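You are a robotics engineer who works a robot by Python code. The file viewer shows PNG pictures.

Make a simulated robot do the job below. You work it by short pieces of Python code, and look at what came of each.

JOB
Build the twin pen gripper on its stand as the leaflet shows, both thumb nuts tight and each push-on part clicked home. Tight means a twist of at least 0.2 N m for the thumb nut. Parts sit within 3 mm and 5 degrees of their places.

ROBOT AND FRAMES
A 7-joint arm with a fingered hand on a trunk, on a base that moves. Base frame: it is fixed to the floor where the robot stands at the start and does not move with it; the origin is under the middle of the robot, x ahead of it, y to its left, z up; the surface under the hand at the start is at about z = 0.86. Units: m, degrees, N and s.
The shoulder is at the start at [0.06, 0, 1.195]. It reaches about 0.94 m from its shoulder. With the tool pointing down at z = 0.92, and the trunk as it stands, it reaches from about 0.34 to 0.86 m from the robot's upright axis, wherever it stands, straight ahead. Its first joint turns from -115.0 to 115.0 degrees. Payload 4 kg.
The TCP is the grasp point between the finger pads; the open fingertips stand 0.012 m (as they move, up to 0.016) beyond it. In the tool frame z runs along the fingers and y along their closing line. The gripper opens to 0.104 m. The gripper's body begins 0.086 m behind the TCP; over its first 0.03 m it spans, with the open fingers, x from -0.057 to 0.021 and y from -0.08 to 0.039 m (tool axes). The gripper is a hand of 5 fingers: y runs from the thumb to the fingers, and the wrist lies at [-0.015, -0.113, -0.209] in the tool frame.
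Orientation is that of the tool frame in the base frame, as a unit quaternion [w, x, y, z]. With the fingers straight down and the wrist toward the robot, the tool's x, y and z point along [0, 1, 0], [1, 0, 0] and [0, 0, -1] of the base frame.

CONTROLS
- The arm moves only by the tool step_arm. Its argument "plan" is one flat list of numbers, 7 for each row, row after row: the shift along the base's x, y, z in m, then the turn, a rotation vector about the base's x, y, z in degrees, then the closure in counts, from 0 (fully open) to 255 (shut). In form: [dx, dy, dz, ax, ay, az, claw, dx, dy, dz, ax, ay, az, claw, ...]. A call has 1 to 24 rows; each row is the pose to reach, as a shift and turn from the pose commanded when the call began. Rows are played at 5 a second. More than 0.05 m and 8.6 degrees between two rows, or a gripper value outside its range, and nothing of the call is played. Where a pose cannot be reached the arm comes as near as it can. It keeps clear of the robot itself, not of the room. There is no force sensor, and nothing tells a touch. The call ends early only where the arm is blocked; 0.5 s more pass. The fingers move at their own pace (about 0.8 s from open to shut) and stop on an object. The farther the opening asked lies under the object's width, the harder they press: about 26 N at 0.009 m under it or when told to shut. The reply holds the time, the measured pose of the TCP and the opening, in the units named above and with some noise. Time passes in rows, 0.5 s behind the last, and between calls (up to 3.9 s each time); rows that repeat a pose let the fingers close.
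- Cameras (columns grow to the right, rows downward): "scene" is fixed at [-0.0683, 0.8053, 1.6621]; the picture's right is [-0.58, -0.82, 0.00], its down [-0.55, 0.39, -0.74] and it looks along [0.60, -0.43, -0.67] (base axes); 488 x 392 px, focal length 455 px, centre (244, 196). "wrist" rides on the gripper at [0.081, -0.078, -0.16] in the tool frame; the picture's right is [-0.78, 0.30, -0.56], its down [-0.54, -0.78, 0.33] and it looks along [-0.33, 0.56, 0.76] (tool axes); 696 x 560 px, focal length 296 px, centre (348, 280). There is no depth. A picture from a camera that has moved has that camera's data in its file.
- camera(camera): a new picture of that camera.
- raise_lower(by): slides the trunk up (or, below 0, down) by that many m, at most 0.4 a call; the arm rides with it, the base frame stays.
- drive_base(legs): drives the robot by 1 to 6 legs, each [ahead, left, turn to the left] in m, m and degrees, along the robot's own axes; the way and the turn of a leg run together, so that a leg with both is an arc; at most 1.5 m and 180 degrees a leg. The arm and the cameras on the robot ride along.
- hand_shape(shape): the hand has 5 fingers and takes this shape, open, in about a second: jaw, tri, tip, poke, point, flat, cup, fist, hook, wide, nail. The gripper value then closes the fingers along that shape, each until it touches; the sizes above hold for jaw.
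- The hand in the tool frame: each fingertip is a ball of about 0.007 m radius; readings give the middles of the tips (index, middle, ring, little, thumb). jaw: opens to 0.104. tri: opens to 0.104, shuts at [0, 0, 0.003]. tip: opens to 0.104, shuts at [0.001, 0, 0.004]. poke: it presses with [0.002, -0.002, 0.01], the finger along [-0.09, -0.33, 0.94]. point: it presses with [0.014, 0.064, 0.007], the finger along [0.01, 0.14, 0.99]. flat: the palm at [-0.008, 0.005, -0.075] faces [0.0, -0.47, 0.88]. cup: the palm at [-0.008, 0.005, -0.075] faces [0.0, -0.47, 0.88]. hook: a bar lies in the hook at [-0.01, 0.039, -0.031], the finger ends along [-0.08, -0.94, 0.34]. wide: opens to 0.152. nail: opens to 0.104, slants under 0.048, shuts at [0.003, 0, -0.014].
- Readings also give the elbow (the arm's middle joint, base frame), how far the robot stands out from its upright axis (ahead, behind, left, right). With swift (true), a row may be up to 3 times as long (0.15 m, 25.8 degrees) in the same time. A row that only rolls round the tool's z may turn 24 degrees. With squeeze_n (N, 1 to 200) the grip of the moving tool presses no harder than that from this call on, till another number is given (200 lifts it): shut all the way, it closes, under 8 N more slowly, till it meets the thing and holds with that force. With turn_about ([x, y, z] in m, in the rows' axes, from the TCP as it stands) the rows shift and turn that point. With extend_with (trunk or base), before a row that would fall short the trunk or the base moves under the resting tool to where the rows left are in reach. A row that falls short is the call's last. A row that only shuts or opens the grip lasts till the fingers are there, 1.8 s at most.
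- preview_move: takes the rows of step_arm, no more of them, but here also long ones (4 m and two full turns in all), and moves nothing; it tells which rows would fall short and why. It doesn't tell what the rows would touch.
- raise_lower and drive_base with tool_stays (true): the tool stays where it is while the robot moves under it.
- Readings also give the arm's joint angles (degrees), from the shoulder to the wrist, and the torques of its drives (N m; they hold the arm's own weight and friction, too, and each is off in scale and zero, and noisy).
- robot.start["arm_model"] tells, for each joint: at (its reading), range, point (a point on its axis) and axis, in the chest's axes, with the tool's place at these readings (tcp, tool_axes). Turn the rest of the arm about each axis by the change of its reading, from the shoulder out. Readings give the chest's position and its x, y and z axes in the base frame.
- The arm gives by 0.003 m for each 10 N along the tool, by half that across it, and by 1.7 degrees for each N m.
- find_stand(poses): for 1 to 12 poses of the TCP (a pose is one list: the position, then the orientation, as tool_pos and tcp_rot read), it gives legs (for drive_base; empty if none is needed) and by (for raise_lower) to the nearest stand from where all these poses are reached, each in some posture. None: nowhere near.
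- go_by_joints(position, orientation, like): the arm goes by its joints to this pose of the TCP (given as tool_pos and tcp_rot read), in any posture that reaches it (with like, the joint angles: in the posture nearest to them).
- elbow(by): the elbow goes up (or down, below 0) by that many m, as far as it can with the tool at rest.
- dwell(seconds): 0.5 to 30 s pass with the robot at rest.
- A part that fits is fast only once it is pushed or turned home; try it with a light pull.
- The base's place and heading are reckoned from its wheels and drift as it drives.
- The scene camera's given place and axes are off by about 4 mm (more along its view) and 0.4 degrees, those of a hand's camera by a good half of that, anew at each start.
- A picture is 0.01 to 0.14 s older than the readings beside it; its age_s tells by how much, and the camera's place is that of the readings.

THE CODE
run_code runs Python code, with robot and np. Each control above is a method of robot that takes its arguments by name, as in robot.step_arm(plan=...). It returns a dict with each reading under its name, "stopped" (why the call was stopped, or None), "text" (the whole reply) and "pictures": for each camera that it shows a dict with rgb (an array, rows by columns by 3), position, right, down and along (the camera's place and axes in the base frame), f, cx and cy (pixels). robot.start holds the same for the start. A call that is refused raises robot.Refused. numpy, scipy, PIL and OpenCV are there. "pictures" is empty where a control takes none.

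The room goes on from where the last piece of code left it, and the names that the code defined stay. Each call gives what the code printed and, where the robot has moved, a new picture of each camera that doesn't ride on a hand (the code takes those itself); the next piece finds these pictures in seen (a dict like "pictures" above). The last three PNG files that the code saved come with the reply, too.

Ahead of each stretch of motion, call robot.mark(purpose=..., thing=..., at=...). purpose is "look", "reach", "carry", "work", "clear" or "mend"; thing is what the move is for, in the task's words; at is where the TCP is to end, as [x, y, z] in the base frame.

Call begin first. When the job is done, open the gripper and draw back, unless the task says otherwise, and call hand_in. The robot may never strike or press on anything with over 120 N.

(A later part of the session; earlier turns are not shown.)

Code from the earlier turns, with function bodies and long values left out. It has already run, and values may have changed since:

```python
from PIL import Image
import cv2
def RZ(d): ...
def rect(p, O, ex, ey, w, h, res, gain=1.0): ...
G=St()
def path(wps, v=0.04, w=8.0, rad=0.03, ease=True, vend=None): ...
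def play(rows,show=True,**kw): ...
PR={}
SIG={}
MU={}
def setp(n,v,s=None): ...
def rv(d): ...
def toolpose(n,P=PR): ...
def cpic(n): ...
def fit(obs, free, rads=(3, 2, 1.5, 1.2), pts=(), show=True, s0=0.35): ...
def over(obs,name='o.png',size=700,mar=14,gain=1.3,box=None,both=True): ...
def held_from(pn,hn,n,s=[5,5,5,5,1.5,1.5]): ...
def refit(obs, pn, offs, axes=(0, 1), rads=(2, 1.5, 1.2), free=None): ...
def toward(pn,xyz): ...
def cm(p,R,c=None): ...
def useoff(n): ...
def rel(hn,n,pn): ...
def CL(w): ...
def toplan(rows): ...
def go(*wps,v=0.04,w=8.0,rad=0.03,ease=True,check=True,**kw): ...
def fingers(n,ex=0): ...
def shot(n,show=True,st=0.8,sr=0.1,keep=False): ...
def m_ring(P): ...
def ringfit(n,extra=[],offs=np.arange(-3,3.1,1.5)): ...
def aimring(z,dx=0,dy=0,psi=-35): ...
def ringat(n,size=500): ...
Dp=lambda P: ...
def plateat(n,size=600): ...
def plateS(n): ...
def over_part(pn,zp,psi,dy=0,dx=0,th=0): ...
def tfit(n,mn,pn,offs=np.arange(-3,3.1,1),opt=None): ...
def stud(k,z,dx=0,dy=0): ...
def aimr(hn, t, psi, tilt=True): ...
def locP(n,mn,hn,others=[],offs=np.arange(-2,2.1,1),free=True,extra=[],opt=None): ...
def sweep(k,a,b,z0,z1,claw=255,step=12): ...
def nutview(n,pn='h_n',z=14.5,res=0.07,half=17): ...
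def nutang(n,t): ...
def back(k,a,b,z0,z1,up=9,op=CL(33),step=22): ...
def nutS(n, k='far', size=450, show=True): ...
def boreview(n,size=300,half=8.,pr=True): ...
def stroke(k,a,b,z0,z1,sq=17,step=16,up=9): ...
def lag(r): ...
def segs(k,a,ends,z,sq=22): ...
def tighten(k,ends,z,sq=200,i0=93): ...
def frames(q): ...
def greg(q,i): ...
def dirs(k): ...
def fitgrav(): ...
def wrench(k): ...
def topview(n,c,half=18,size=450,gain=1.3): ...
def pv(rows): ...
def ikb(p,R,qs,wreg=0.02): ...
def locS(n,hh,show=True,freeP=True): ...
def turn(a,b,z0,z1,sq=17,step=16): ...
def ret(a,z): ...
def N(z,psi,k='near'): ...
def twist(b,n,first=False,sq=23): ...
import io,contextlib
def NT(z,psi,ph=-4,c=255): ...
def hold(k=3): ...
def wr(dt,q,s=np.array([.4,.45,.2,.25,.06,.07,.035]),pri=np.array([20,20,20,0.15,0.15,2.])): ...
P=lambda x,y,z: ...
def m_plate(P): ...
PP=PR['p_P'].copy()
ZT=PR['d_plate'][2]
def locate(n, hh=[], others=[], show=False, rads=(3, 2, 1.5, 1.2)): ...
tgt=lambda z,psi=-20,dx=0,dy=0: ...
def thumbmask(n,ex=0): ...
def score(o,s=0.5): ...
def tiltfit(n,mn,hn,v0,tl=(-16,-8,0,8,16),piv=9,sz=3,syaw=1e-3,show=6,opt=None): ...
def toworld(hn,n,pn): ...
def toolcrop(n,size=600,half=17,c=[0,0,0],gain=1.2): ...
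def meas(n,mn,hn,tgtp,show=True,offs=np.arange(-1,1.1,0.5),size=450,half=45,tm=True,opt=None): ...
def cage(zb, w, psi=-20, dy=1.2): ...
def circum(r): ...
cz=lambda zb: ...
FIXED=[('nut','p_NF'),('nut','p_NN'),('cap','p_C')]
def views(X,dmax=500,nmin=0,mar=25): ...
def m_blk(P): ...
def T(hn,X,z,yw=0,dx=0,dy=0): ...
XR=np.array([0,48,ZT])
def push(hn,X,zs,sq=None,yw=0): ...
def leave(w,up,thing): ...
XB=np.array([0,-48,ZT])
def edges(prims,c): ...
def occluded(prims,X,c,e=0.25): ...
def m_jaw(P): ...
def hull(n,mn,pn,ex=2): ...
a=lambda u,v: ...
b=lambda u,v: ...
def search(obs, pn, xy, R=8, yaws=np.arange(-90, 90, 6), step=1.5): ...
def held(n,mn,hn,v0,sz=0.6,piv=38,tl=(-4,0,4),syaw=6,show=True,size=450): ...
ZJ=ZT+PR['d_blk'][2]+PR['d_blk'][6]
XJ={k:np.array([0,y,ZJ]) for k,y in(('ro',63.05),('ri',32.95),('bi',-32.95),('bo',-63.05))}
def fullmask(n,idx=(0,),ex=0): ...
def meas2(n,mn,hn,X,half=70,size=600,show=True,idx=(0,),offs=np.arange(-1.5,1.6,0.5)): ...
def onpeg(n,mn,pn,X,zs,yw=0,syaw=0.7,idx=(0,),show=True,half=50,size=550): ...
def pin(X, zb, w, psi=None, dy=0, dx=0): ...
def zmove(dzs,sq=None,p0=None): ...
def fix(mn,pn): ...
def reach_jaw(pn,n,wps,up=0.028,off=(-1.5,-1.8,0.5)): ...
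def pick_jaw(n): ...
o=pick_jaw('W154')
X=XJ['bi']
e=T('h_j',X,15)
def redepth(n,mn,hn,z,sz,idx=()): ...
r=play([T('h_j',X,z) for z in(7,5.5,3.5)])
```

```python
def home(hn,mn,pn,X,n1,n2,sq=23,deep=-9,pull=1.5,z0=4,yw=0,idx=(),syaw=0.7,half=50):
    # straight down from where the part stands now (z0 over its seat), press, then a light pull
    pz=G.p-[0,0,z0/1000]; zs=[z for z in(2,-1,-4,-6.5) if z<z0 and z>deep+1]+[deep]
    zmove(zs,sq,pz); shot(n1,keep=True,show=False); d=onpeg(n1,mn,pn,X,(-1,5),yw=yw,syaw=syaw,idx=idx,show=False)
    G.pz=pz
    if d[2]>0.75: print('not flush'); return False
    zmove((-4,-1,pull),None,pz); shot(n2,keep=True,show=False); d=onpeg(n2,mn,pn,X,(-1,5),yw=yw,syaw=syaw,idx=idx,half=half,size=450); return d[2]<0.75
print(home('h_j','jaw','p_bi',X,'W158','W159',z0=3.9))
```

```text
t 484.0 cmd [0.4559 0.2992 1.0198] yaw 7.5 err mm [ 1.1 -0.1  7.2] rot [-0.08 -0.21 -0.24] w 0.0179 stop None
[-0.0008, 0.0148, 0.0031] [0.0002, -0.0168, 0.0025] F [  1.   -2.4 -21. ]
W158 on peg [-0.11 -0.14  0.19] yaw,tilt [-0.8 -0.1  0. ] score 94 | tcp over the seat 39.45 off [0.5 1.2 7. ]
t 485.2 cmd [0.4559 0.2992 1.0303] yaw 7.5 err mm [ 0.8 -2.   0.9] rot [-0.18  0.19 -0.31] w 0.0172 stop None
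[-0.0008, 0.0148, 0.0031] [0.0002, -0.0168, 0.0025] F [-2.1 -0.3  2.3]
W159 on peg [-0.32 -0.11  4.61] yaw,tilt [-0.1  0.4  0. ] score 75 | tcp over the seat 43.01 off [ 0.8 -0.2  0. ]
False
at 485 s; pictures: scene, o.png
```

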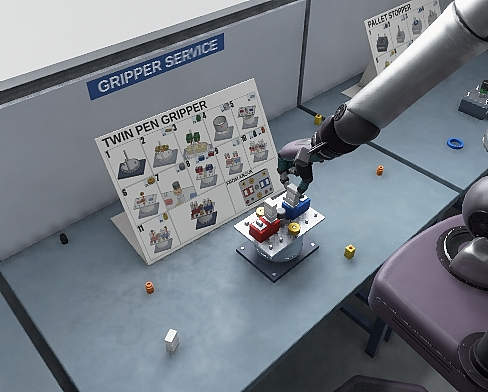

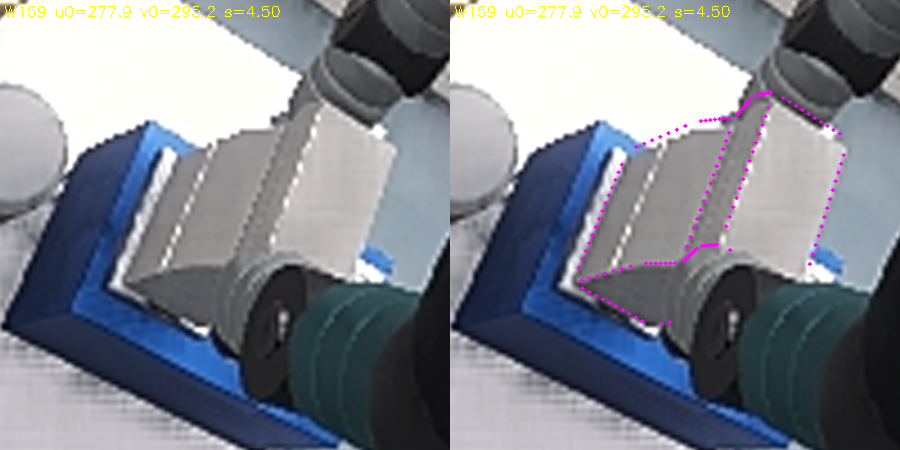

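```python
def rectf(n,X,face,size=420,half=9,gain=1.1):
    # the near end face (x=-12) or left face (y=+7.8) of a jaw, unrolled
    Rp_=RZ(PP[3]); cp=cpic(n)
    if face=='x': O=P(X[0]-12.08,X[1]+half*1.4,X[2]+half*1.6); ex=Rp_@[0,-1,0]; w=half*2.8
    else: O=P(X[0]+half*1.7,X[1]+7.8,X[2]+half*1.6); ex=Rp_@[-1,0,0]; w=half*3.4
    res=half*2.4/size; im=rect(cp,O/1000,ex,[0,0,-1],w/1000,half*2.4/1000,res/1000,gain)
    for z in range(-4,14,2):
        v=int((half*1.6-z)/res); cv2.line(im,(0,v),(25 if z in(0,12) else 8,v),(255,0,0),1)
    cv2.putText(im,n,(34,16),0,0.5,(255,0,0),1); return im
rows_=[np.hstack([rectf(n,XJ[k],f,size=300) for n,k in(('W151','ri'),('W152','ri'),('W158','bi'),('W159','bi'))]) for f in('y','x')]
w=max(r_.shape[1] for r_ in rows_); Image.fromarray(np.vstack([np.pad(r_,((0,0),(0,w-r_.shape[1]),(0,0))) for r_ in rows_])).save('a.png')
for n in('W158','W159'):
    for z in(0,1,2,3,4):
        setp('p_t',[*P(X[0],X[1],X[2]+z),PP[3],0,0],[0.4,0.4,0.02,1.5,1.5,1.5]); o=(n,'jaw','p_t')
        with contextlib.redirect_stdout(io.StringIO()): fit([o],['p_t'],rads=(2,1.5,1.2,1)); d=rel('p_t',n,'p_P')
        print(n,z,(d-X).round(2),(PR['p_t'][3:]-[PP[3],0,0]).round(1),round(score(o)))
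```

```text
W158 0 [-0.14 -0.23  0.  ] [-1.2 -0.1  0.2] 97
W158 1 [-0.33  0.07  1.  ] [-1.3 -0.3 -0.4] 94
W158 2 [-0.52  0.36  2.  ] [-1.3 -0.5 -0.9] 90
W158 3 [-0.6   0.64  3.  ] [-1.1 -0.7 -1.7] 84
W158 4 [-0.65  0.75  4.  ] [-0.4 -1.3 -1.2] 67
W159 0 [-0.24  0.08  0.  ] [1.7 1.1 2. ] 44
W159 1 [-0.16  0.38  1.  ] [1.4 2.4 1.5] 50
W159 2 [0.14 0.08 2.  ] [0.1 2.3 0.1] 59
W159 3 [-0.18 -0.64  3.  ] [-1.4  1.  -0.6] 94
W159 4 [-0.4  -0.32  4.  ] [-1.3  0.7 -1.1] 90
at 485 s; pictures: a.png
```

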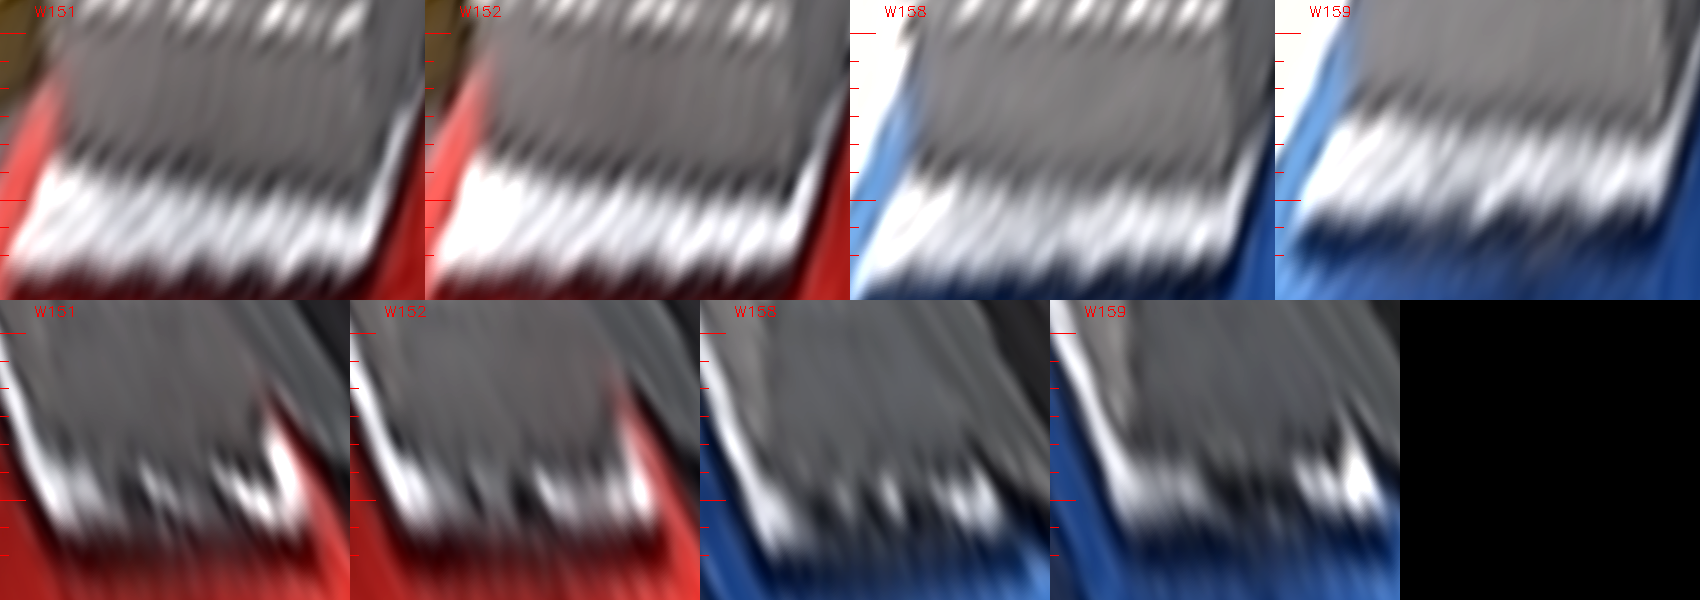

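```python
def blkz(n,pn,Xb,jaws):
    global FIXED
    fingers(n); F0=FIXED; FIXED=[f for f in F0 if f[1]!=pn]; setp('p_t',[*P(Xb[0],Xb[1],Xb[2]+1.5),PP[3],0,0],[0.3,0.3,5,0.7,1,1]); hj=[]
    for k in jaws: setp('p_u',[*P(XJ[k][0],XJ[k][1],XJ[k][2]+1.5),PP[3],0,0]); hj+=hull(n,'jaw','p_u',5)
    locate(n,hull(n,'blk','p_t',6)+hj); FIXED=F0
    o=(n,'blk','p_t',{'not':hj})
    with contextlib.redirect_stdout(io.StringIO()): refit([o],'p_t',np.arange(-2.5,4,0.5),axes=(2,)); d=rel('p_t',n,'p_P')
    print(n,pn,(d-Xb).round(2),(PR['p_t'][3:]-[PP[3],0,0]).round(1),round(score(o)),'e',PR['e_'+n][:3].round(1),'off',(toolpose(n)[0]-G.pics[n]['cp']*1000).round(1)); return o
for n in('W155','W157','W158','W159'): o=blkz(n,'p_B',XB,['bi'])
over([o,('W159','plate','p_P')],size=700,box=(320,350,90),gain=1.0)
```

```text
W155 p_B [ 0.01 -0.09 -0.03] [-0.2  0.1  0.4] 114 e [ 0.3 -0.6 -0.6] off [ 0.1  0.4 -0.6]
W157 p_B [ 0.01 -0.06 -0.01] [-0.3  0.2  0.4] 110 e [0.  1.1 0.5] off [0.7 0.1 0. ]
W158 p_B [ 0.1  -0.11 -0.47] [ 0.9 -0.   0.4] 112 e [1.2 0.9 1. ] off [0.6 1.2 7. ]
W159 p_B [-0.19 -0.21  1.24] [0.5 1.3 0.7] 106 e [-0.1  0.6  0.1] off [ 0.8 -0.2  0.1]
at 485 s; pictures: o.png
```

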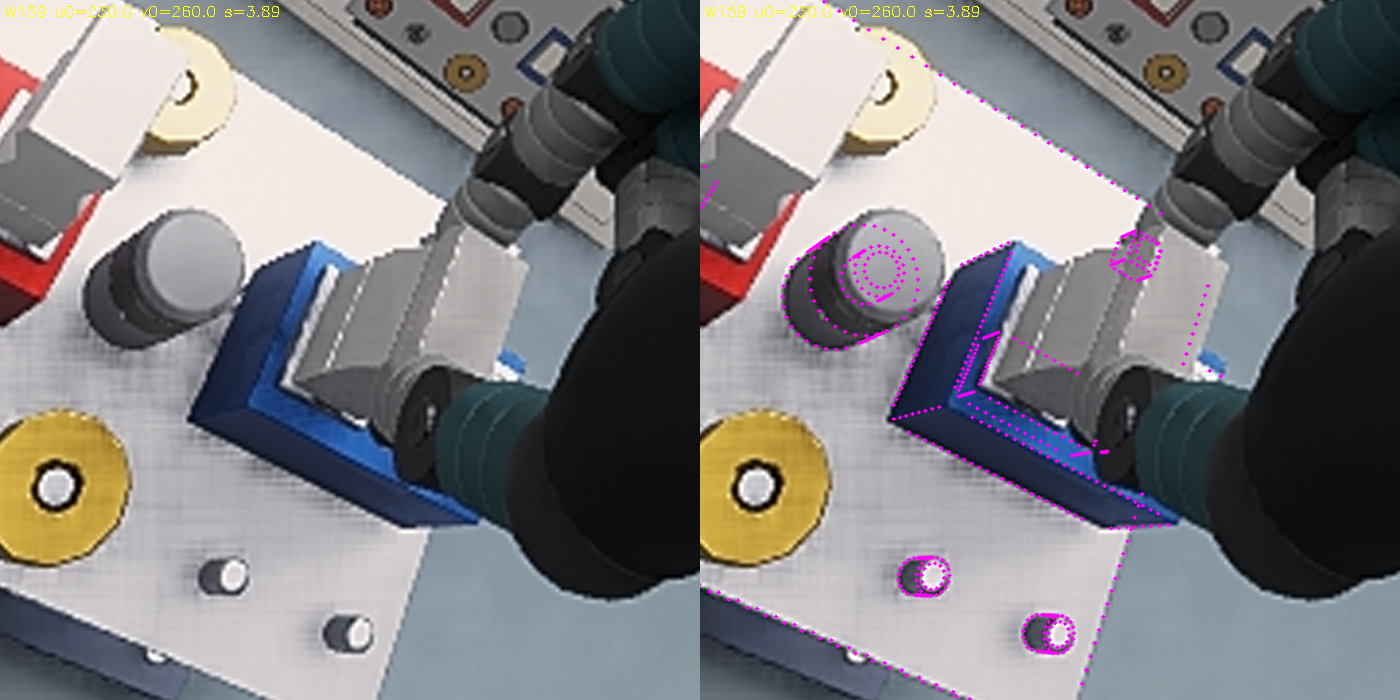

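```python
robot.mark(purpose='mend',thing='blue block',at=[float(v) for v in pin(XB,24,0)[0]])
G.offR=np.eye(3); G.off=np.array([0.7,0.2,0.0])/1000
p0=G.p.copy(); Xg=np.array([0,-47.5,ZT])
rows=[(p0+[0,0,-0.003],G.R,255),(p0+[0,0,-0.003],G.R,CL(50))]
r=play(rows,show=False)
r=play([pin([0,-41,ZT],70,50),pin(Xg,63,50),pin(Xg,50,50),pin(Xg,35,48),pin(Xg,25,46),pin(Xg,24,46)]); print(r['fingertips'],wrench(-1)[0][:3].round(1))
shot('W160',keep=True,show=False); o=blkz('W160','p_B',XB,['bi']); useoff('W160'); held_from('p_t','h_b','W160')
over([o],size=600,box=(350,330,90),gain=1.0)
```

```text
t 488.5 cmd [0.4573 0.2853 0.9816] yaw 7.3 err mm [ 0.4 -1.8  0.2] rot [-0.35  0.46 -0.38] w 0.0451 stop None
[[-0.0001, 0.0299, 0.004], [-0.0087, -0.0038, -0.0463], [-0.0253, -0.0069, -0.0554], [-0.0359, -0.0081, -0.0612], [0.0003, -0.0304, 0.0031]] [-1.   0.1  1.4]
W160 p_B [-0.23 -0.25  1.22] [-0.   0.2  0.5] 97 e [0.2 0.6 0.4] off [ 0.4 -0.8 -0.7]
off [ 0.44 -0.83 -0.73] [-0.33  0.54 -0.36]
h_b [  0.43   0.36 -25.54   0.34   0.5   -0.07]
at 489 s; pictures: scene, o.png
```

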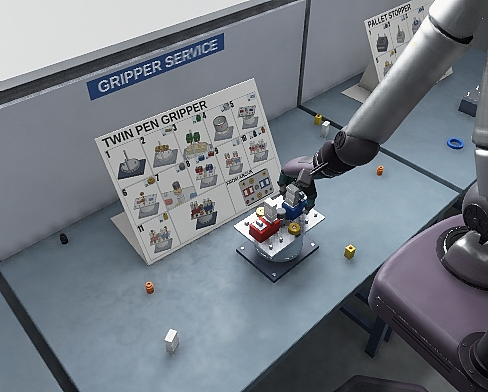

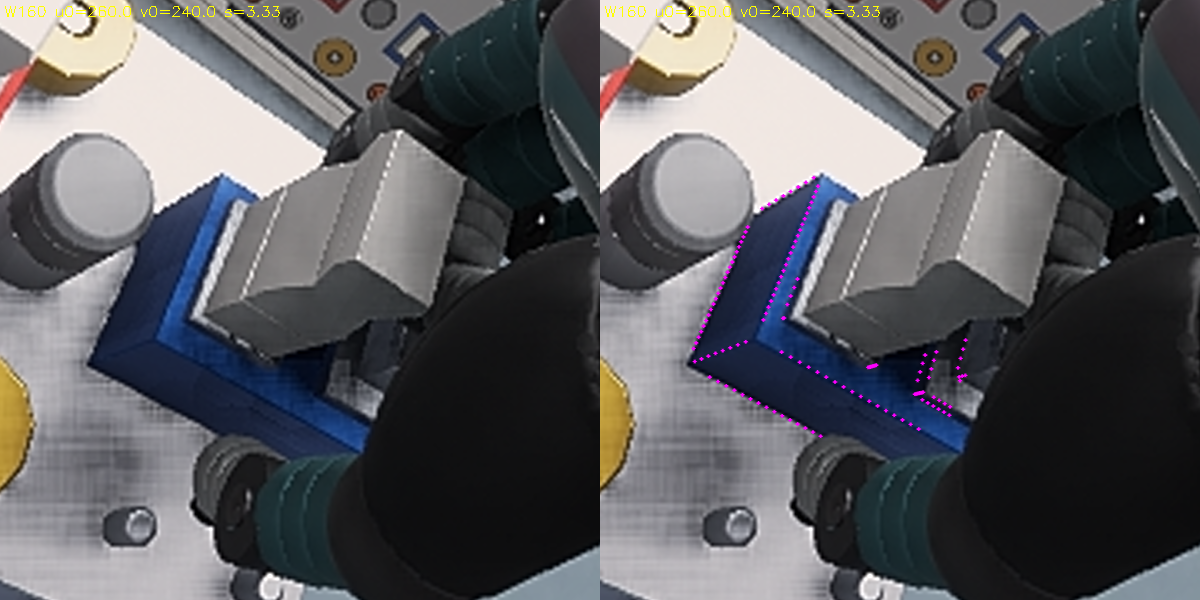

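```python
G.offR=np.eye(3)
r=play([(G.p+[0,0,0.0007],G.R,255)],squeeze_n=17); print(r['fingertips'][0],r['fingertips'][4],wrench(-1)[0][:3].round(1)); pz=G.p-[0,0,0.0012]
zmove((4,8,12,13.5),None,pz)
def heldblk(n):
    shot(n,keep=True,show=False); fullmask(n,()); v=PR['h_b']; R=rv([v[4],v[5],0])@RZ(v[3]); setp('h_u',[*(v[:3]+R@[0,15.05,33.2]),v[3]-1.3,v[4],v[5]],[2,2,1,2,3,3])
    o2=(n,'jaw','h_u'); o=(n,'blk','h_b',{'not':hull(n,'jaw','h_u',4)}); MU['h_b']=PR['h_b'].copy(); SIG['h_b'][:]=[2,2,0.5,2,3,3]
    with contextlib.redirect_stdout(io.StringIO()): refit([o],'h_b',np.arange(-2,2.1,0.5),rads=(3,2,1.5,1.2)); refit([o2],'h_u',np.arange(-2,2.1,0.5),rads=(3,2,1.5,1.2))
    global FIXED; F0=FIXED; FIXED=[f for f in F0 if f[1]!='p_B']; fingers(n); locate(n,hull(n,'blk','h_b',5)+hull(n,'jaw','h_u',5)); FIXED=F0
    print(PR['h_b'].round(2),round(score(o)),PR['h_u'].round(2),round(score(o2))); print((rel('h_b',n,'p_P')-XB).round(2),(rel('h_u',n,'p_P')-XJ['bi']).round(2),'off',(toolpose(n)[0]-G.p*1000).round(2)); fullmask(n,()); over([o,o2],size=500,gain=1.0)
heldblk('W161')
```

```text
t 490.2 cmd [0.4573 0.2853 0.9823] yaw 7.3 err mm [ 0.3 -1.   0.5] rot [-0.34  0.3  -0.46] w 0.0306 stop None
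[-0.0003, 0.0222, 0.0043] [0.0011, -0.0235, 0.0025] [-1.3 -0.6  2.2]
t 491.6 cmd [0.4573 0.2853 0.9946] yaw 7.3 err mm [ 1.7 -1.3  0.2] rot [-0.34  0.3  -0.46] w 0.0303 stop None
[-0.0003, 0.0222, 0.0043] [-0.0008, -0.0227, 0.0027] F [-0.9 -0.2  2.7]
[ -0.34  -0.25 -25.8   -0.19   0.08   0.54] 94 [-0.37 14.48  7.35 -1.54 -0.06 -0.1 ] 71
in p_P [ -1.   -47.9   20.74] yaw -0.5 tilt [-0.3  1.1]
in p_P [ -0.65 -32.98  53.8 ] yaw -1.8 tilt [-0.4  0.4]
[-1.    0.1  14.16] [-0.65 -0.03 14.01] off [ 0.28  0.14 -0.55]
at 492 s; pictures: scene, o.png
```

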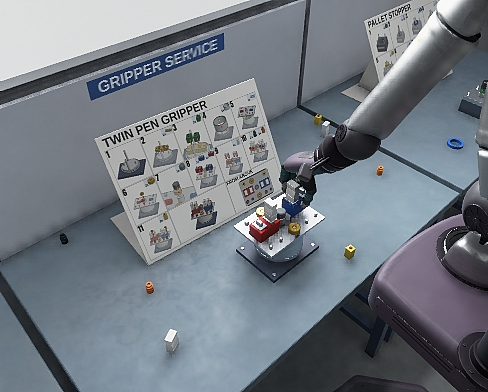

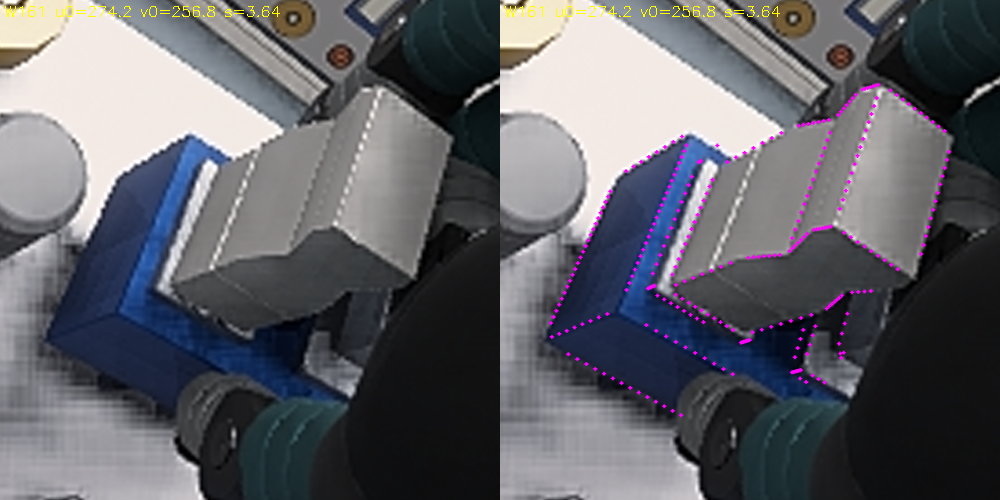

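```python
robot.mark(purpose='work',thing='blue block',at=[float(v) for v in pz])
pz=G.p-[0,0,0.0141]+RZ(PP[3])@[0.0007,0,0]
zmove((13,11,8,5),None,pz)
f=wrench(-1)[0]; print((G.mp-G.p)*1000)
if f[2]>-4:
    zmove((2,-1,-4,-6.5,-9),23,pz); shot('W162',keep=True,show=False); o=blkz('W162','p_B',XB,['bi']); print('tcp over seat',toolpose('W162')[0][2]-P(*XB)[2])
```

```text
t 492.8 cmd [0.458  0.2854 0.9855] yaw 7.3 err mm [-0.1 -1.4  0.1] rot [-0.51  0.29 -0.46] w 0.0303 stop None
[-0.0003, 0.0222, 0.0043] [-0.0008, -0.0227, 0.0027] F [-0.3  0.1  2.9]
[-0.1192 -1.415   0.1224]
t 494.3 cmd [0.458  0.2854 0.9715] yaw 7.3 err mm [ 0.1 -1.2  6.8] rot [-0.41  0.06 -0.38] w 0.0289 stop None
[-0.0003, 0.0213, 0.0034] [-0.0008, -0.0227, 0.0027] F [  0.   -1.5 -15.8]
W162 p_B [ 0.   -0.07  0.16] [-1.1 -0.   0.4] 94 e [-1.1  0.6  0.4] off [0.4 0.6 7.5]
tcp over seat 24.87137209534137
at 494 s; pictures: scene
```

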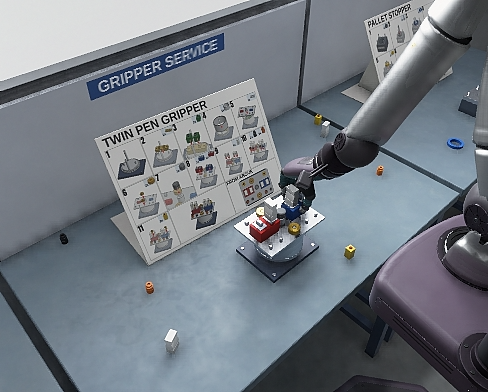

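```python
zmove((-4,-1,1.0),None,pz); shot('W163',keep=True,show=False); o=blkz('W163','p_B',XB,['bi']); print('tcp over seat',toolpose('W163')[0][2]-P(*XB)[2])
```

```text
t 495.3 cmd [0.458  0.2854 0.9815] yaw 7.3 err mm [ 0.5 -0.8 -1.7] rot [-0.34  0.3  -0.21] w 0.0286 stop None
[0.0005, 0.0227, 0.004] [-0.0008, -0.0227, 0.0027] F [-2.2 -2.   5.6]
W163 p_B [ 0.04 -0.04  0.09] [-1.   0.1  0.3] 103 e [ 1.2 -0.1  0.2] off [ 0.3  0.3 -0.7]
tcp over seat 26.67714307575011
at 495 s; pictures: scene
```

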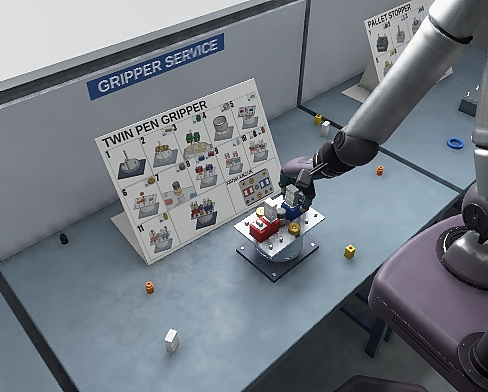

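```python
G.off=np.array([-1.5,-1.8,0.5])/1000; G.offR=np.eye(3)
pg,Rg=over_part('p_j1',38.8,PR['p_j1'][2],0)
p1=leave(50,0.03,'blue block')
robot.mark(purpose='reach',thing='white jaw',at=[float(v) for v in pg])
r=go((p1+[0,-0.006,0],7,CL(50)),([0.475,0.20,1.04],0,CL(46)),([0.66,0.0,0.99],-50,CL(37)),cm(pg+[0,0,0.055],Rg,CL(37)),cm(pg+[0,0,0.02],Rg,CL(37)),v=0.045,w=8.4,rad=0.02)
print(r['joint angles'],r['fingertips'][0],r['fingertips'][4])
shot('W164'); o=tfit('W164','jaw','p_j1',offs=np.arange(-5,5.1,1)); over([o],size=400)
Image.fromarray(G.pics['W164']['rgb']).resize((1044,840),Image.BICUBIC).save('b.png')
o=blkz('W157','p_R',XR,['ri']); o=blkz('W163','p_R',XR,['ri'])
```

```text
13 would fall short: row 10, 11, 12, 13 (row 10: joint 7 at its end (1 is at the shoulder); short by 0.021 m and 3.0 degrees; another posture of the arm reaches the last pose; with extend_with the robot looks for a place from which the rows are in reach)
fingertips at the last pose, as now bent (base frame): [[0.747, -0.104, 0.917], [0.725, -0.074, 0.974], [0.71, -0.079, 0.983], [0.698, -0.082, 0.989], [0.721, -0.041, 0.919]]
Traceback (most recent call last):
  File "code213", line 6, in <module>
    r=go((p1+[0,-0.006,0],7,CL(50)),([0.475,0.20,1.04],0,CL(46)),([0.66,0.0,0.99],-50,CL(37)),cm(pg+[0,0,0.055],Rg,CL(37)),cm(pg+[0,0,0.02],Rg,CL(37)),v=0.045,w=8.4,rad=0.02)
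  File "code45", line 18, in go
    if check and not okrows(rows): raise RuntimeError('not in reach; nothing moved')
                                   ^^^^^^^^^^^^^^^^^^^^^^^^^^^^^^^^^^^^^^^^^^^^^^^^^
RuntimeError: not in reach; nothing moved
at 496 s; pictures: scene
```

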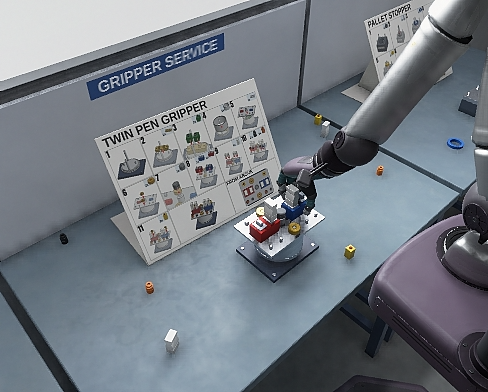

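```python
print(G.r['joint angles'])
shot('W164',keep=True,show=False); o=blkz('W164','p_B',XB,['bi']); pB=PR['p_t'].copy(); o=blkz('W164','p_R',XR,['ri']); o=blkz('W157','p_R',XR,['ri'])
def cand(y1,y2,y3,z2=1.04,xy2=(0.475,0.20),xy3=(0.66,0.0)): return [(p1+[0,-0.006,0],y1,CL(50)),([*xy2,z2],y2,CL(46)),([*xy3,0.99],y3,CL(37)),cm(pg+[0,0,0.055],Rg,CL(37)),cm(pg+[0,0,0.02],Rg,CL(37))]
for a in[(7,0,-20),(7,7,0),(7,-25,-60),(7,-40,-67),(7,20,-10),(7,20,10)]:
    rows=path(cand(*a),0.045,8.4,0.02); tx=robot.preview_move(plan=toplan(rows if len(rows)<=24 else rows[::-1][::2][::-1]))['text']; print(a,len(rows),tx[:110])
```

```text
[15.1, 25.4, 30.1, 137.1, -140.8, 21.7, 139.5]
W164 p_B [ 0.01 -0.03  0.16] [-1.2  0.1  0.5] 114 e [-0.1  0.5  0.3] off [ 1.  -0.1  0.3]
W164 p_R [ 0.14  0.07 -0.08] [0.1 0.2 0.2] 218 e [-0.1  0.5  0.1] off [ 1.  -0.1  0.1]
W157 p_R [-0.    0.16  0.25] [0.2 0.5 0.2] 220 e [0.1 1.  0.3] off [ 0.7 -0.  -0.2]
(7, 0, -20) 17 would fall short: row 14, 15, 16, 17 (row 14: joint 7 at its end (1 is at the shoulder); short by 0.012 m and 
(7, 7, 0) 19 would fall short: row 16, 17, 18, 19 (row 16: joint 7 at its end (1 is at the shoulder); short by 0.007 m and 
(7, -25, -60) 15 every row is in reach
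fingertips at the last pose, as now bent (base frame): [[0.747, -0.104, 0.917], [0.725, 
(7, -40, -67) 17 every row is in reach
fingertips at the last pose, as now bent (base frame): [[0.747, -0.104, 0.917], [0.725, 
(7, 20, -10) 18 would fall short: row 15, 16, 17, 18 (row 15: joint 7 at its end (1 is at the shoulder); short by 0.009 m and 
(7, 20, 10) 20 would fall short: row 17, 18, 19, 20 (row 17: joint 7 at its end (1 is at the shoulder); short by 0.006 m and
at 496 s; pictures: scene
```

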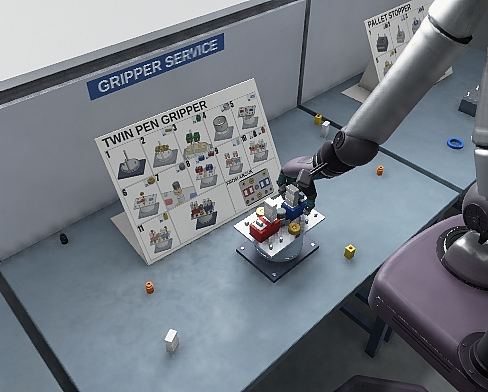

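```python
setp('p_B',[*P(*XB),PP[3]-1.1,0,0],[.3,.3,.3,.4,.3,.3])
setp('p_bi',[*toward('p_B',[0,15.05,33.25]),PP[3]-2.2,0,0],[.3,.3,.3,.6,.4,.4]); FIXED.append(('jaw','p_bi'))
r=go(*cand(7,-28,-62),v=0.045,w=8.4,rad=0.02)
print(r['joint angles'],r['fingertips'][0],r['fingertips'][4])
shot('W165'); o=tfit('W165','jaw','p_j1',offs=np.arange(-5,5.1,1)); over([o],size=400)
Image.fromarray(G.pics['W165']['rgb']).resize((1044,840),Image.BICUBIC).save('b.png')
```

```text
t 500.7 cmd [ 0.7345 -0.0725  0.9215] yaw -67.2 err mm [ 0.1 -2.4 -0.4] rot [ 0.11  0.61 -0.23] w 0.0376 stop None
[20.8, 66.6, 8.0, 59.5, -56.3, 42.0, 87.2] [-0.0006, 0.0246, 0.0041] [0.0, -0.0268, 0.003]
W165 tcp [734.6  -73.56 920.55] off [ 0.08 -1.06 -0.94] [ 0.22  0.68 -0.06]
p_t [734.   -74.41 -67.46] +- [0.07 0.09 0.61]
[('W165', 'jaw', 166, 0.17)]
at 501 s; pictures: scene, o.png, b.png
```

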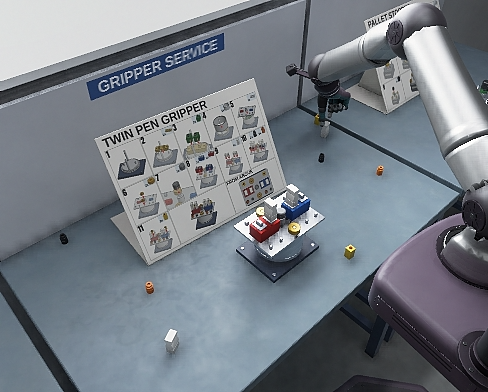

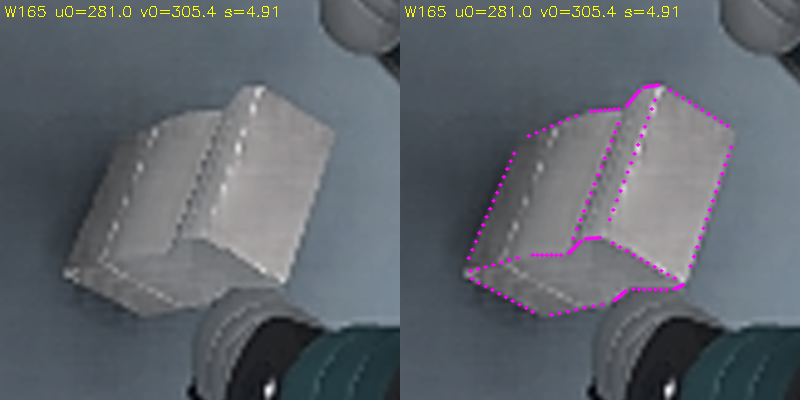

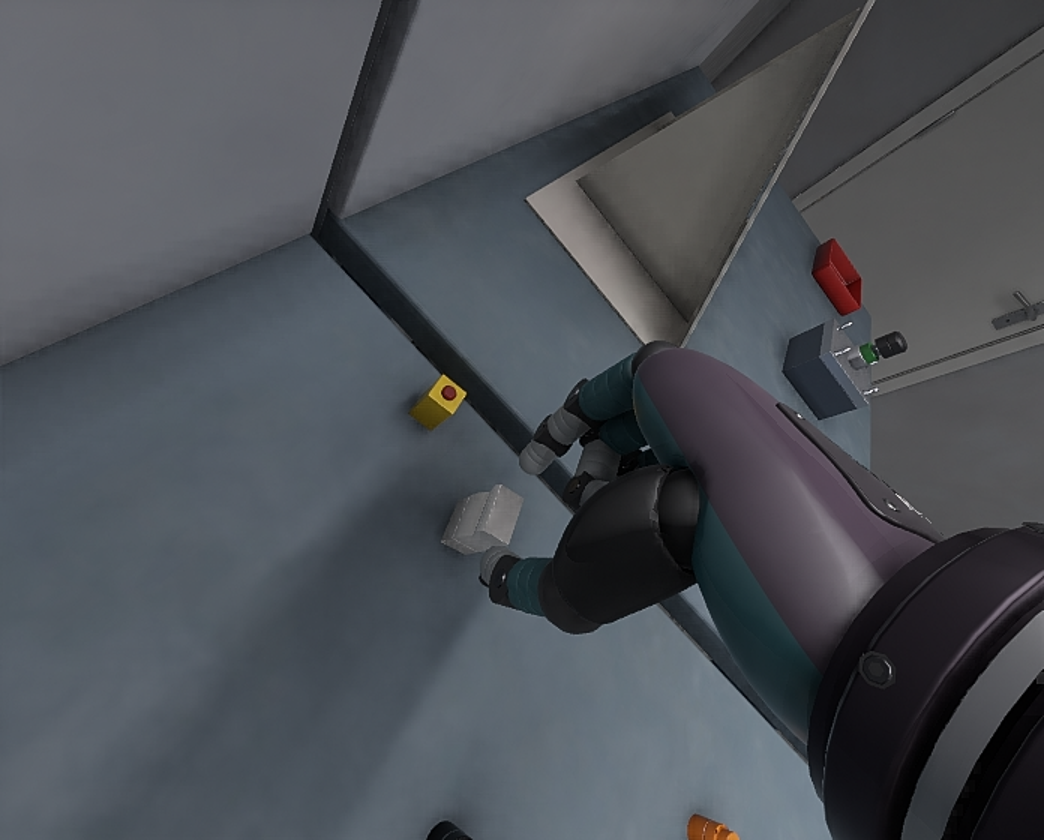

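```python
o=pick_jaw('W166')
assert score(o)>55 and abs(PR['h_j'][3])<12
XJ['bo']=np.array([-0.29,-63.05,ZJ]); X=XJ['bo']; YW=-0.7
G.off=np.array([0.5,0.3,-0.3])/1000; G.offR=np.eye(3); e=T('h_j',X,14.5,YW)
robot.mark(purpose='carry',thing='white jaw',at=[float(v) for v in T('h_j',X,0,YW)[0]])
r=go((G.p+[-0.005,0.005,0.075],-64,255),([0.62,0.03,1.03],-45,255),([0.49,0.19,1.07],-8,255),(e[0]+[0,-0.004,0.018],e[1],255),e,v=0.045,rad=0.04)
print(r['fingertips'][0],r['fingertips'][4],r['joint angles'])
d=meas2('W167','jaw','h_j',X,idx=(),offs=np.arange(-3,3.1,0.75))
redepth('W167','jaw','h_j',PR['h_j'][2],3)
```

```text
t 501.7 cmd [ 0.7339 -0.0733  0.9029] yaw -67.3 err mm [ 0.7 -1.2 -0.2] rot [ 0.33  0.45 -0.51] w 0.0307 stop None
t 503.2 cmd [ 0.7339 -0.0733  0.9029] yaw -67.3 err mm [ 0.7 -0.8 -1.2] rot [ 0.33  0.45 -0.4 ] w 0.0185 stop None
[-0.0003, 0.017, 0.004] [-0.0007, -0.0162, 0.0032] [-0.2  0.3  0.1]
W166 tcp [732.98 -72.81 902.29] off [-0.93  0.54 -0.64] [ 0.55  0.71 -0.31]
depth -42.303305265846234
[(84, [1.0, -0.5, -42.5, -0.3, 0.5, 0.2]), (84, [1.0, -0.5, -42.4, -0.3, 0.5, 0.2]), (84, [1.0, -0.5, -42.4, -0.3, 0.5, 0.2])]
at the pinch [ 1.14 -0.9  -4.46]
t 506.9 cmd [0.4579 0.2706 1.0445] yaw 6.8 err mm [ 1.9 -1.3 -0.5] rot [-0.25  0.76 -0.19] w 0.0183 stop None
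[-0.0003, 0.017, 0.004] [-0.0007, -0.0162, 0.0032] [5.7, 8.9, 16.3, 136.3, -106.3, 4.9, 107.4]
h_j [  1.16  -0.64 -42.32   0.05  -0.35   0.12] score 93
off [ 0.87  0.21 -0.37] [-0.36  0.72 -0.12]
in p_P [ -0.37 -63.48  54.35] yaw -0.5 tilt [-1.2  0.7]
from the seat [-0.08 -0.43 14.56] F [ 0.1 -0.1 -0.4]
h_j [  0.99  -0.44 -41.75   0.08  -0.49  -0.12]
at 507 s; pictures: scene, o.png
```

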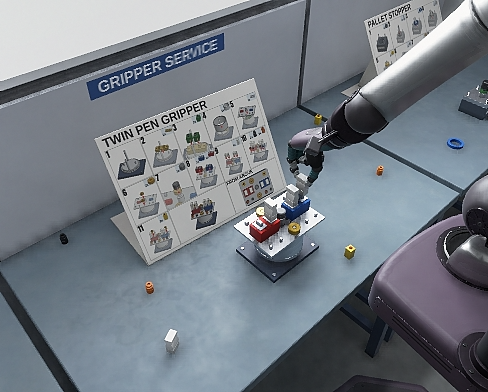

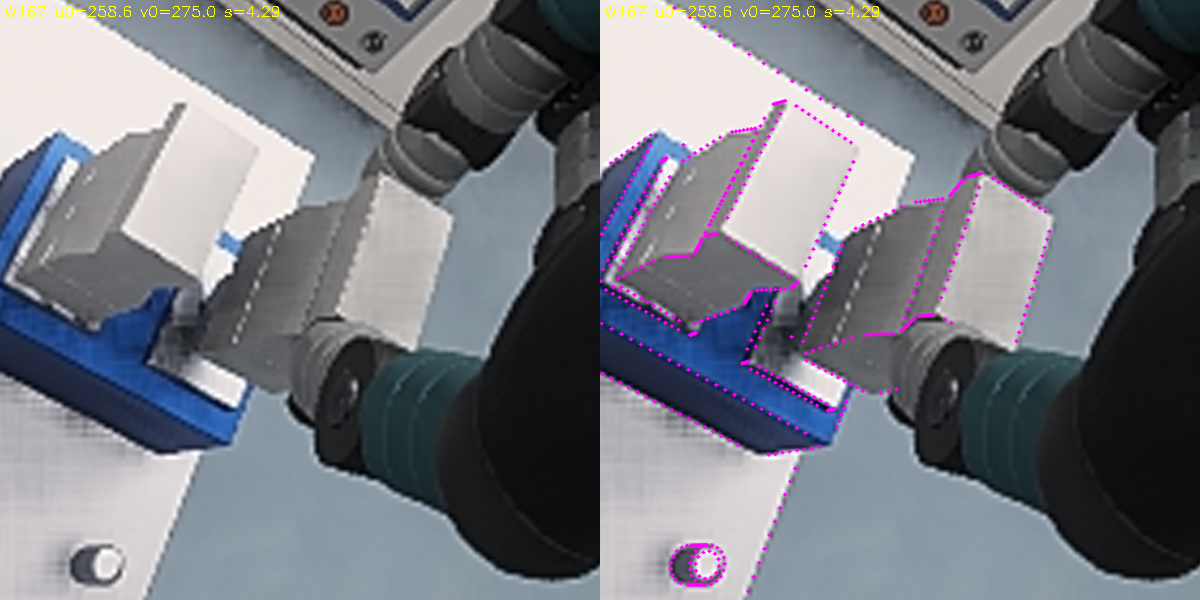

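```python
redepth('W167','jaw','h_j',-41.6,0.3)
robot.mark(purpose='work',thing='white jaw',at=[float(v) for v in T('h_j',X,0,YW)[0]])
r=play([T('h_j',X,z,YW) for z in(13,11,9,7,5)]); print(r['fingertips'][0],r['fingertips'][4],r['joint angles'])
d=meas2('W168','jaw','h_j',X,idx=(),show=False)
```

```text
h_j [  0.94  -0.37 -41.6    0.09  -0.51  -0.18]
t 508.9 cmd [0.458  0.2698 1.0342] yaw 6.6 err mm [ 1.1 -1.2  0.5] rot [-0.2   0.52 -0.6 ] w 0.0183 stop None
[-0.0003, 0.017, 0.004] [-0.0007, -0.0162, 0.0032] [20.9, 12.0, 31.5, 137.3, -127.0, 8.3, 126.9]
h_j [  1.53  -0.61 -41.61  -0.41  -0.78  -0.92] score 94
off [ 0.07  0.36 -0.06] [-0.19  0.55 -0.38]
in p_P [ -0.34 -62.94  45.08] yaw -1.5 tilt [-0.1 -0.9]
from the seat [-0.05  0.11  5.29] F [-1.   0.6 -0.7]
at 509 s; pictures: scene
```

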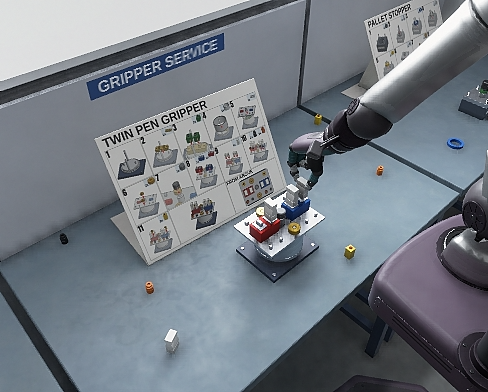

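```python
def home(mn,pn,X,n1,n2,z0,sq=23,deep=-9,pull=1.8,yw=0,idx=(),syaw=1.0,half=50,offz=None):
    # straight down from where the part stands now (z0 over its seat), press, then a light pull
    offz=G.off[2] if offz is None else offz
    pz=G.p-[0,0,z0/1000]; zs=[z for z in(5,2,-1,-4,-6.5) if z<z0-1 and z>deep+1]+[deep]; G.pz=pz; G.offz=offz
    zmove(zs,sq,pz); shot(n1,keep=True,show=False); d=onpeg(n1,mn,pn,X,(-1,5),yw=yw,syaw=syaw,idx=idx,show=False)
    if d[2]>0.75: print('not flush'); over([(n1,mn,pn)],size=500); return False
    zt=toolpose(n1)[0][2]+pull-offz*1000-pz[2]*1000; print('pull to',round(zt,2))
    zmove((zt-4.5,zt-1.5,zt),None,pz); shot(n2,keep=True,show=False); d=onpeg(n2,mn,pn,X,(-1,5),yw=yw,syaw=syaw,idx=idx,half=half,size=450); return d[2]<0.75
print(home('jaw','p_bo',X,'W169','W170',5.3,yw=-1.3))
o=blkz('W170','p_B',XB,['bi','bo'])
```

```text
t 510.4 cmd [0.458  0.2698 1.0199] yaw 6.6 err mm [-0.2 -2.   7.5] rot [-0.01  0.04 -0.6 ] w 0.0182 stop None
[-0.0003, 0.017, 0.004] [-0.0002, -0.0148, 0.0036] F [  0.8   0.1 -21.1]
W169 on peg [-0.14 -0.07 -0.02] yaw,tilt [-1.5 -0.1  0.6] score 82 | tcp over the seat 40.03 off [0.6 0.1 7.4]
pull to 0.22
t 511.5 cmd [0.458  0.2698 1.0292] yaw 6.6 err mm [ 0.8 -1.1 -1.2] rot [-0.2   0.52 -0.6 ] w 0.0179 stop None
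[-0.0003, 0.017, 0.004] [-0.0002, -0.0148, 0.0036] F [-4.1 -0.   0. ]
W170 on peg [-0.14 -0.08  0.41] yaw,tilt [-1.8 -0.3  0.1] score 82 | tcp over the seat 41.73 off [ 0.3  0.1 -0.2]
True
W170 p_B [ 0.03 -0.    0.04] [-1.   0.3  0.6] 113 e [ 0.3 -0.5 -0. ] off [0.5 0.  0.1]
at 512 s; pictures: scene, o.png
```

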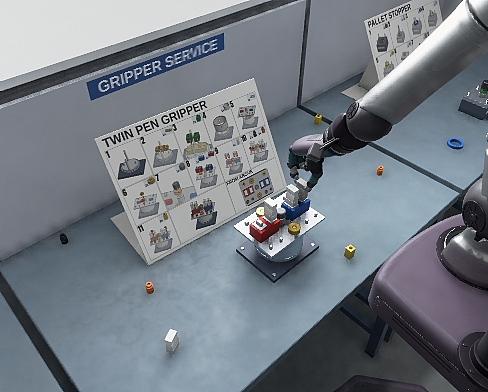

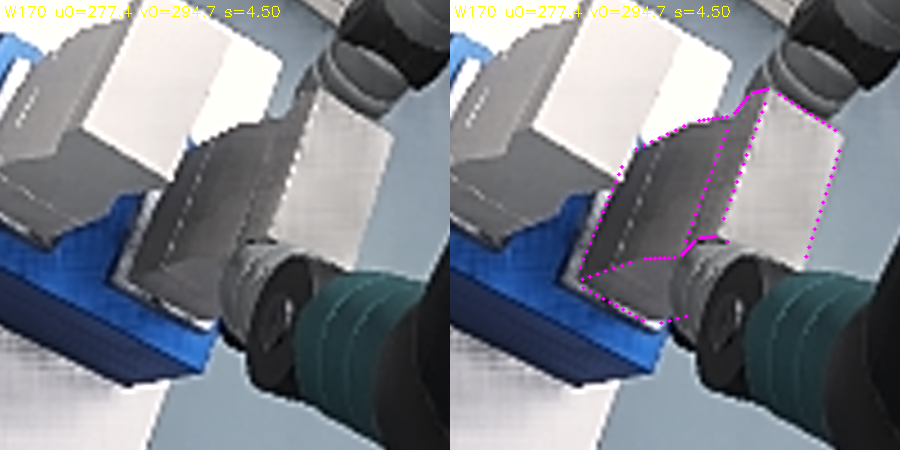

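```python
zmove((1.1,)); shot('W171',keep=True,show=False); onpeg('W171','jaw','p_bo',X,(-1,5),yw=-1.3,syaw=1,idx=(),show=False); o=blkz('W171','p_B',XB,['bi','bo'])
```

```text
t 512.0 cmd [0.458  0.2698 1.0303] yaw 6.6 err mm [ 0.9 -0.9 -2.1] rot [-0.2   0.52 -0.6 ] w 0.0178 stop None
[-0.0003, 0.017, 0.004] [-0.0002, -0.0148, 0.0036] F [-3.   0.6  2.4]
W171 on peg [-0.15 -0.1   0.33] yaw,tilt [-1.8 -0.3  0. ] score 78 | tcp over the seat 41.84 off [ 0.3  0.2 -1.1]
W171 p_B [-0.   -0.    0.19] [-0.9  0.3  0.6] 114 e [ 0.3 -0.6 -0. ] off [ 0.5  0.2 -0.8]
at 512 s; pictures: scene
```

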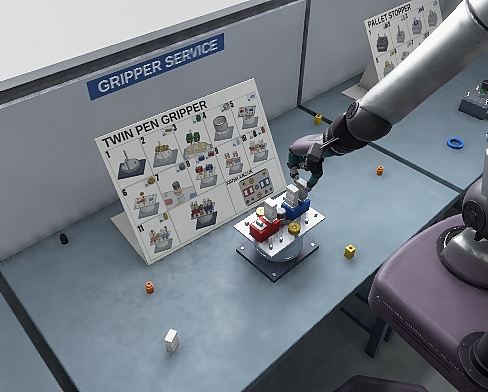

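```python
fix('jaw','p_bo')
def tryroutes(cands,v=0.045,w=8.4,rad=0.025):
    for c in cands:
        rows=path(c,v,w,rad); tx=robot.preview_move(plan=toplan(rows if len(rows)<=24 else rows[::-1][::2][::-1]))['text']
        if tx.startswith('every row'): return go(*c,v=v,w=w,rad=rad)
        print(tx[:120])
    raise RuntimeError('no route; nothing moved')
G.off=np.array([-0.8,-0.5,0.0])/1000; G.offR=np.eye(3)
pg,Rg=over_part('p_j4',38.8,PR['p_j4'][2],0)
p1=leave(36,0.04,'white jaw')
robot.mark(purpose='reach',thing='white jaw',at=[float(v) for v in pg])
r=tryroutes([[(p1,y1,CL(36)),([0.42,0.42,1.07],y2,CL(37)),([0.38,0.60,1.01],-50,CL(37)),cm(pg+[0,0,0.055],Rg,CL(37)),cm(pg+[0,0,0.02],Rg,CL(37))] for y1,y2 in((5,-22),(0,-45),(7,0),(7,20))])
print(r['joint angles'],r['fingertips'][0],r['fingertips'][4])
shot('W172'); o=tfit('W172','jaw','p_j4',offs=np.arange(-5,5.1,1)); over([o],size=400)
Image.fromarray(G.pics['W172']['rgb']).resize((1044,840),Image.BICUBIC).save('b.png')
```

```text
t 516.6 cmd [0.3749 0.6496 0.922 ] yaw -55.1 err mm [-2.9  0.2  1.2] rot [-0.03  0.47 -0.2 ] w 0.0362 stop None
[-56.2, 63.1, 23.6, 71.1, -49.6, 81.8, 149.8] [0.0, 0.0259, 0.0043] [0.0002, -0.0276, 0.0036]
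W172 tcp [372.19 650.24 921.98] off [-2.7   0.63 -0.01] [ 0.1   0.42 -0.18]
p_t [374.53 650.49 -55.29] +- [0.07 0.09 0.52]
[('W172', 'jaw', 153, 0.18)]
at 517 s; pictures: scene, o.png, b.png
```

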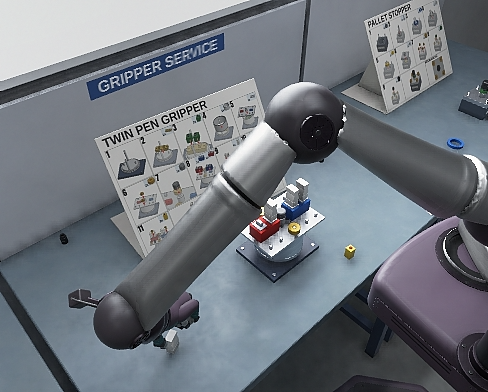

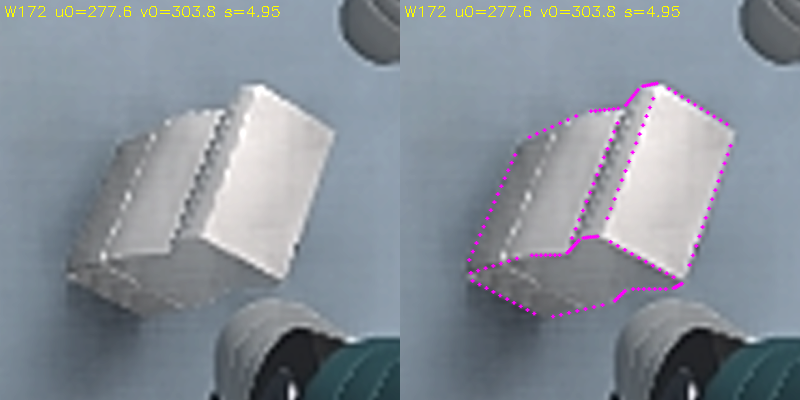

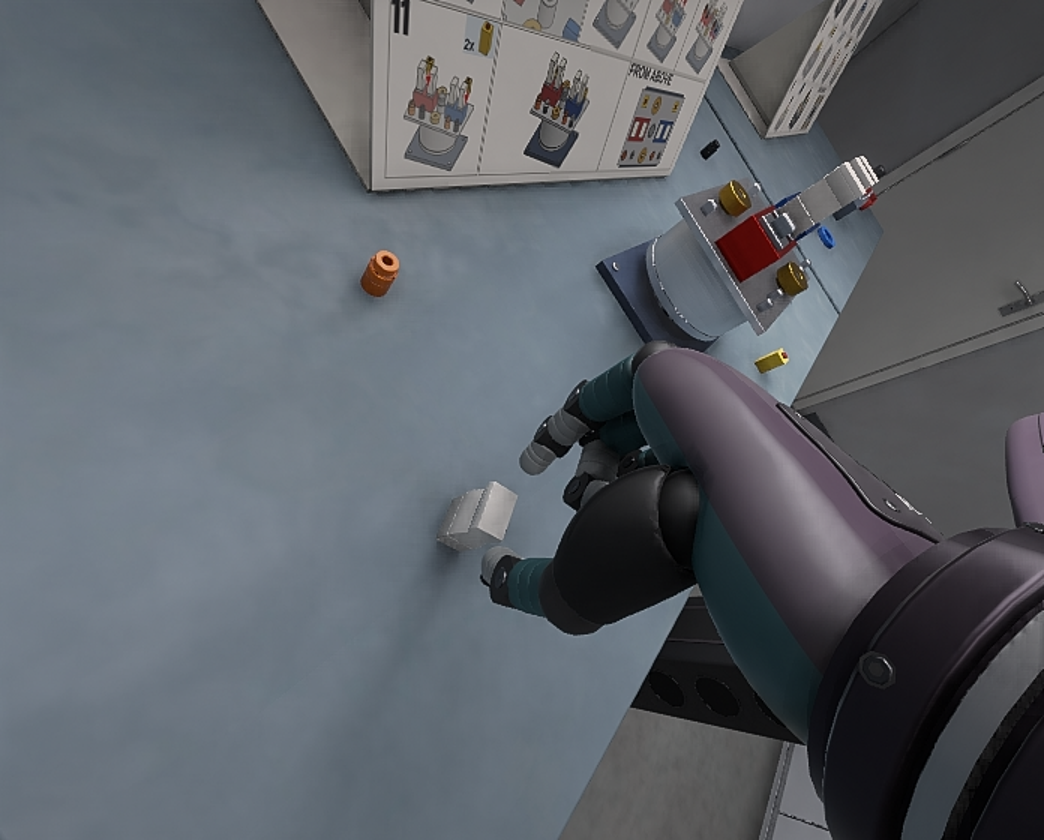

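```python
o=pick_jaw('W173')
assert score(o)>55 and abs(PR['h_j'][3])<12
X=XJ['ro']; YW=0.2
G.off=np.array([0.5,0.0,-0.3])/1000; G.offR=np.eye(3); e=T('h_j',X,14.5,YW)
robot.mark(purpose='carry',thing='white jaw',at=[float(v) for v in T('h_j',X,0,YW)[0]])
r=tryroutes([[(G.p+[0.003,-0.005,0.09],-50,255),([0.425,0.49,1.07],y,255),(e[0]+[0,0.004,0.018],e[1],255),e] for y in(-8,-30,7)],rad=0.04)
print(r['fingertips'][0],r['fingertips'][4],r['joint angles'])
d=meas2('W174','jaw','h_j',X,idx=(),offs=np.arange(-3,3.1,0.75))
redepth('W174','jaw','h_j',PR['h_j'][2],3)
```

```text
t 518.3 cmd [0.3772 0.6499 0.902 ] yaw -55.1 err mm [-1.8 -0.9  1.2] rot [ 0.16  0.48 -0.24] w 0.0336 stop None
t 519.6 cmd [0.3772 0.6499 0.902 ] yaw -55.1 err mm [ 0.1 -1.5  0.9] rot [ 0.05  0.44 -0.24] w 0.0212 stop None
[0.0011, 0.0146, 0.0037] [0.0001, -0.0177, 0.0031] [-0.   0.2 -0.2]
W173 tcp [376.08 648.77 901.99] off [-1.15 -1.09 -0.01] [ 0.27  0.48 -0.16]
depth -42.75273984199009
[(74, [-0.3, -1.0, -42.7, 1.3, 0.1, -1.0]), (74, [-0.3, -1.0, -42.7, 1.3, 0.1, -1.0]), (74, [-0.3, -1.0, -42.8, 1.3, 0.0, -1.0])]
at the pinch [-0.99 -1.07 -4.74]
t 522.4 cmd [0.4445 0.3964 1.0448] yaw 6.2 err mm [ 1.7 -1.1  0.1] rot [-0.57  0.6  -0.49] w 0.0191 stop None
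[0.0011, 0.0146, 0.0037] [0.0001, -0.0177, 0.0031] [-15.2, 14.2, 21.7, 129.1, -76.7, 22.3, 98.0]
h_j [ -0.57  -1.   -42.9    0.46   0.42   0.07] score 96
off [1.65 0.03 0.32] [-0.52  0.75 -0.25]
in p_P [ 0.29 62.65 54.78] yaw -0.9 tilt [-0.1  1.9]
from the seat [ 0.29 -0.4  14.99] F [ 0.4  0.4 -1.7]
h_j [ -0.32  -1.33 -43.76   0.48   0.62   0.34]
at 522 s; pictures: scene, o.png
```

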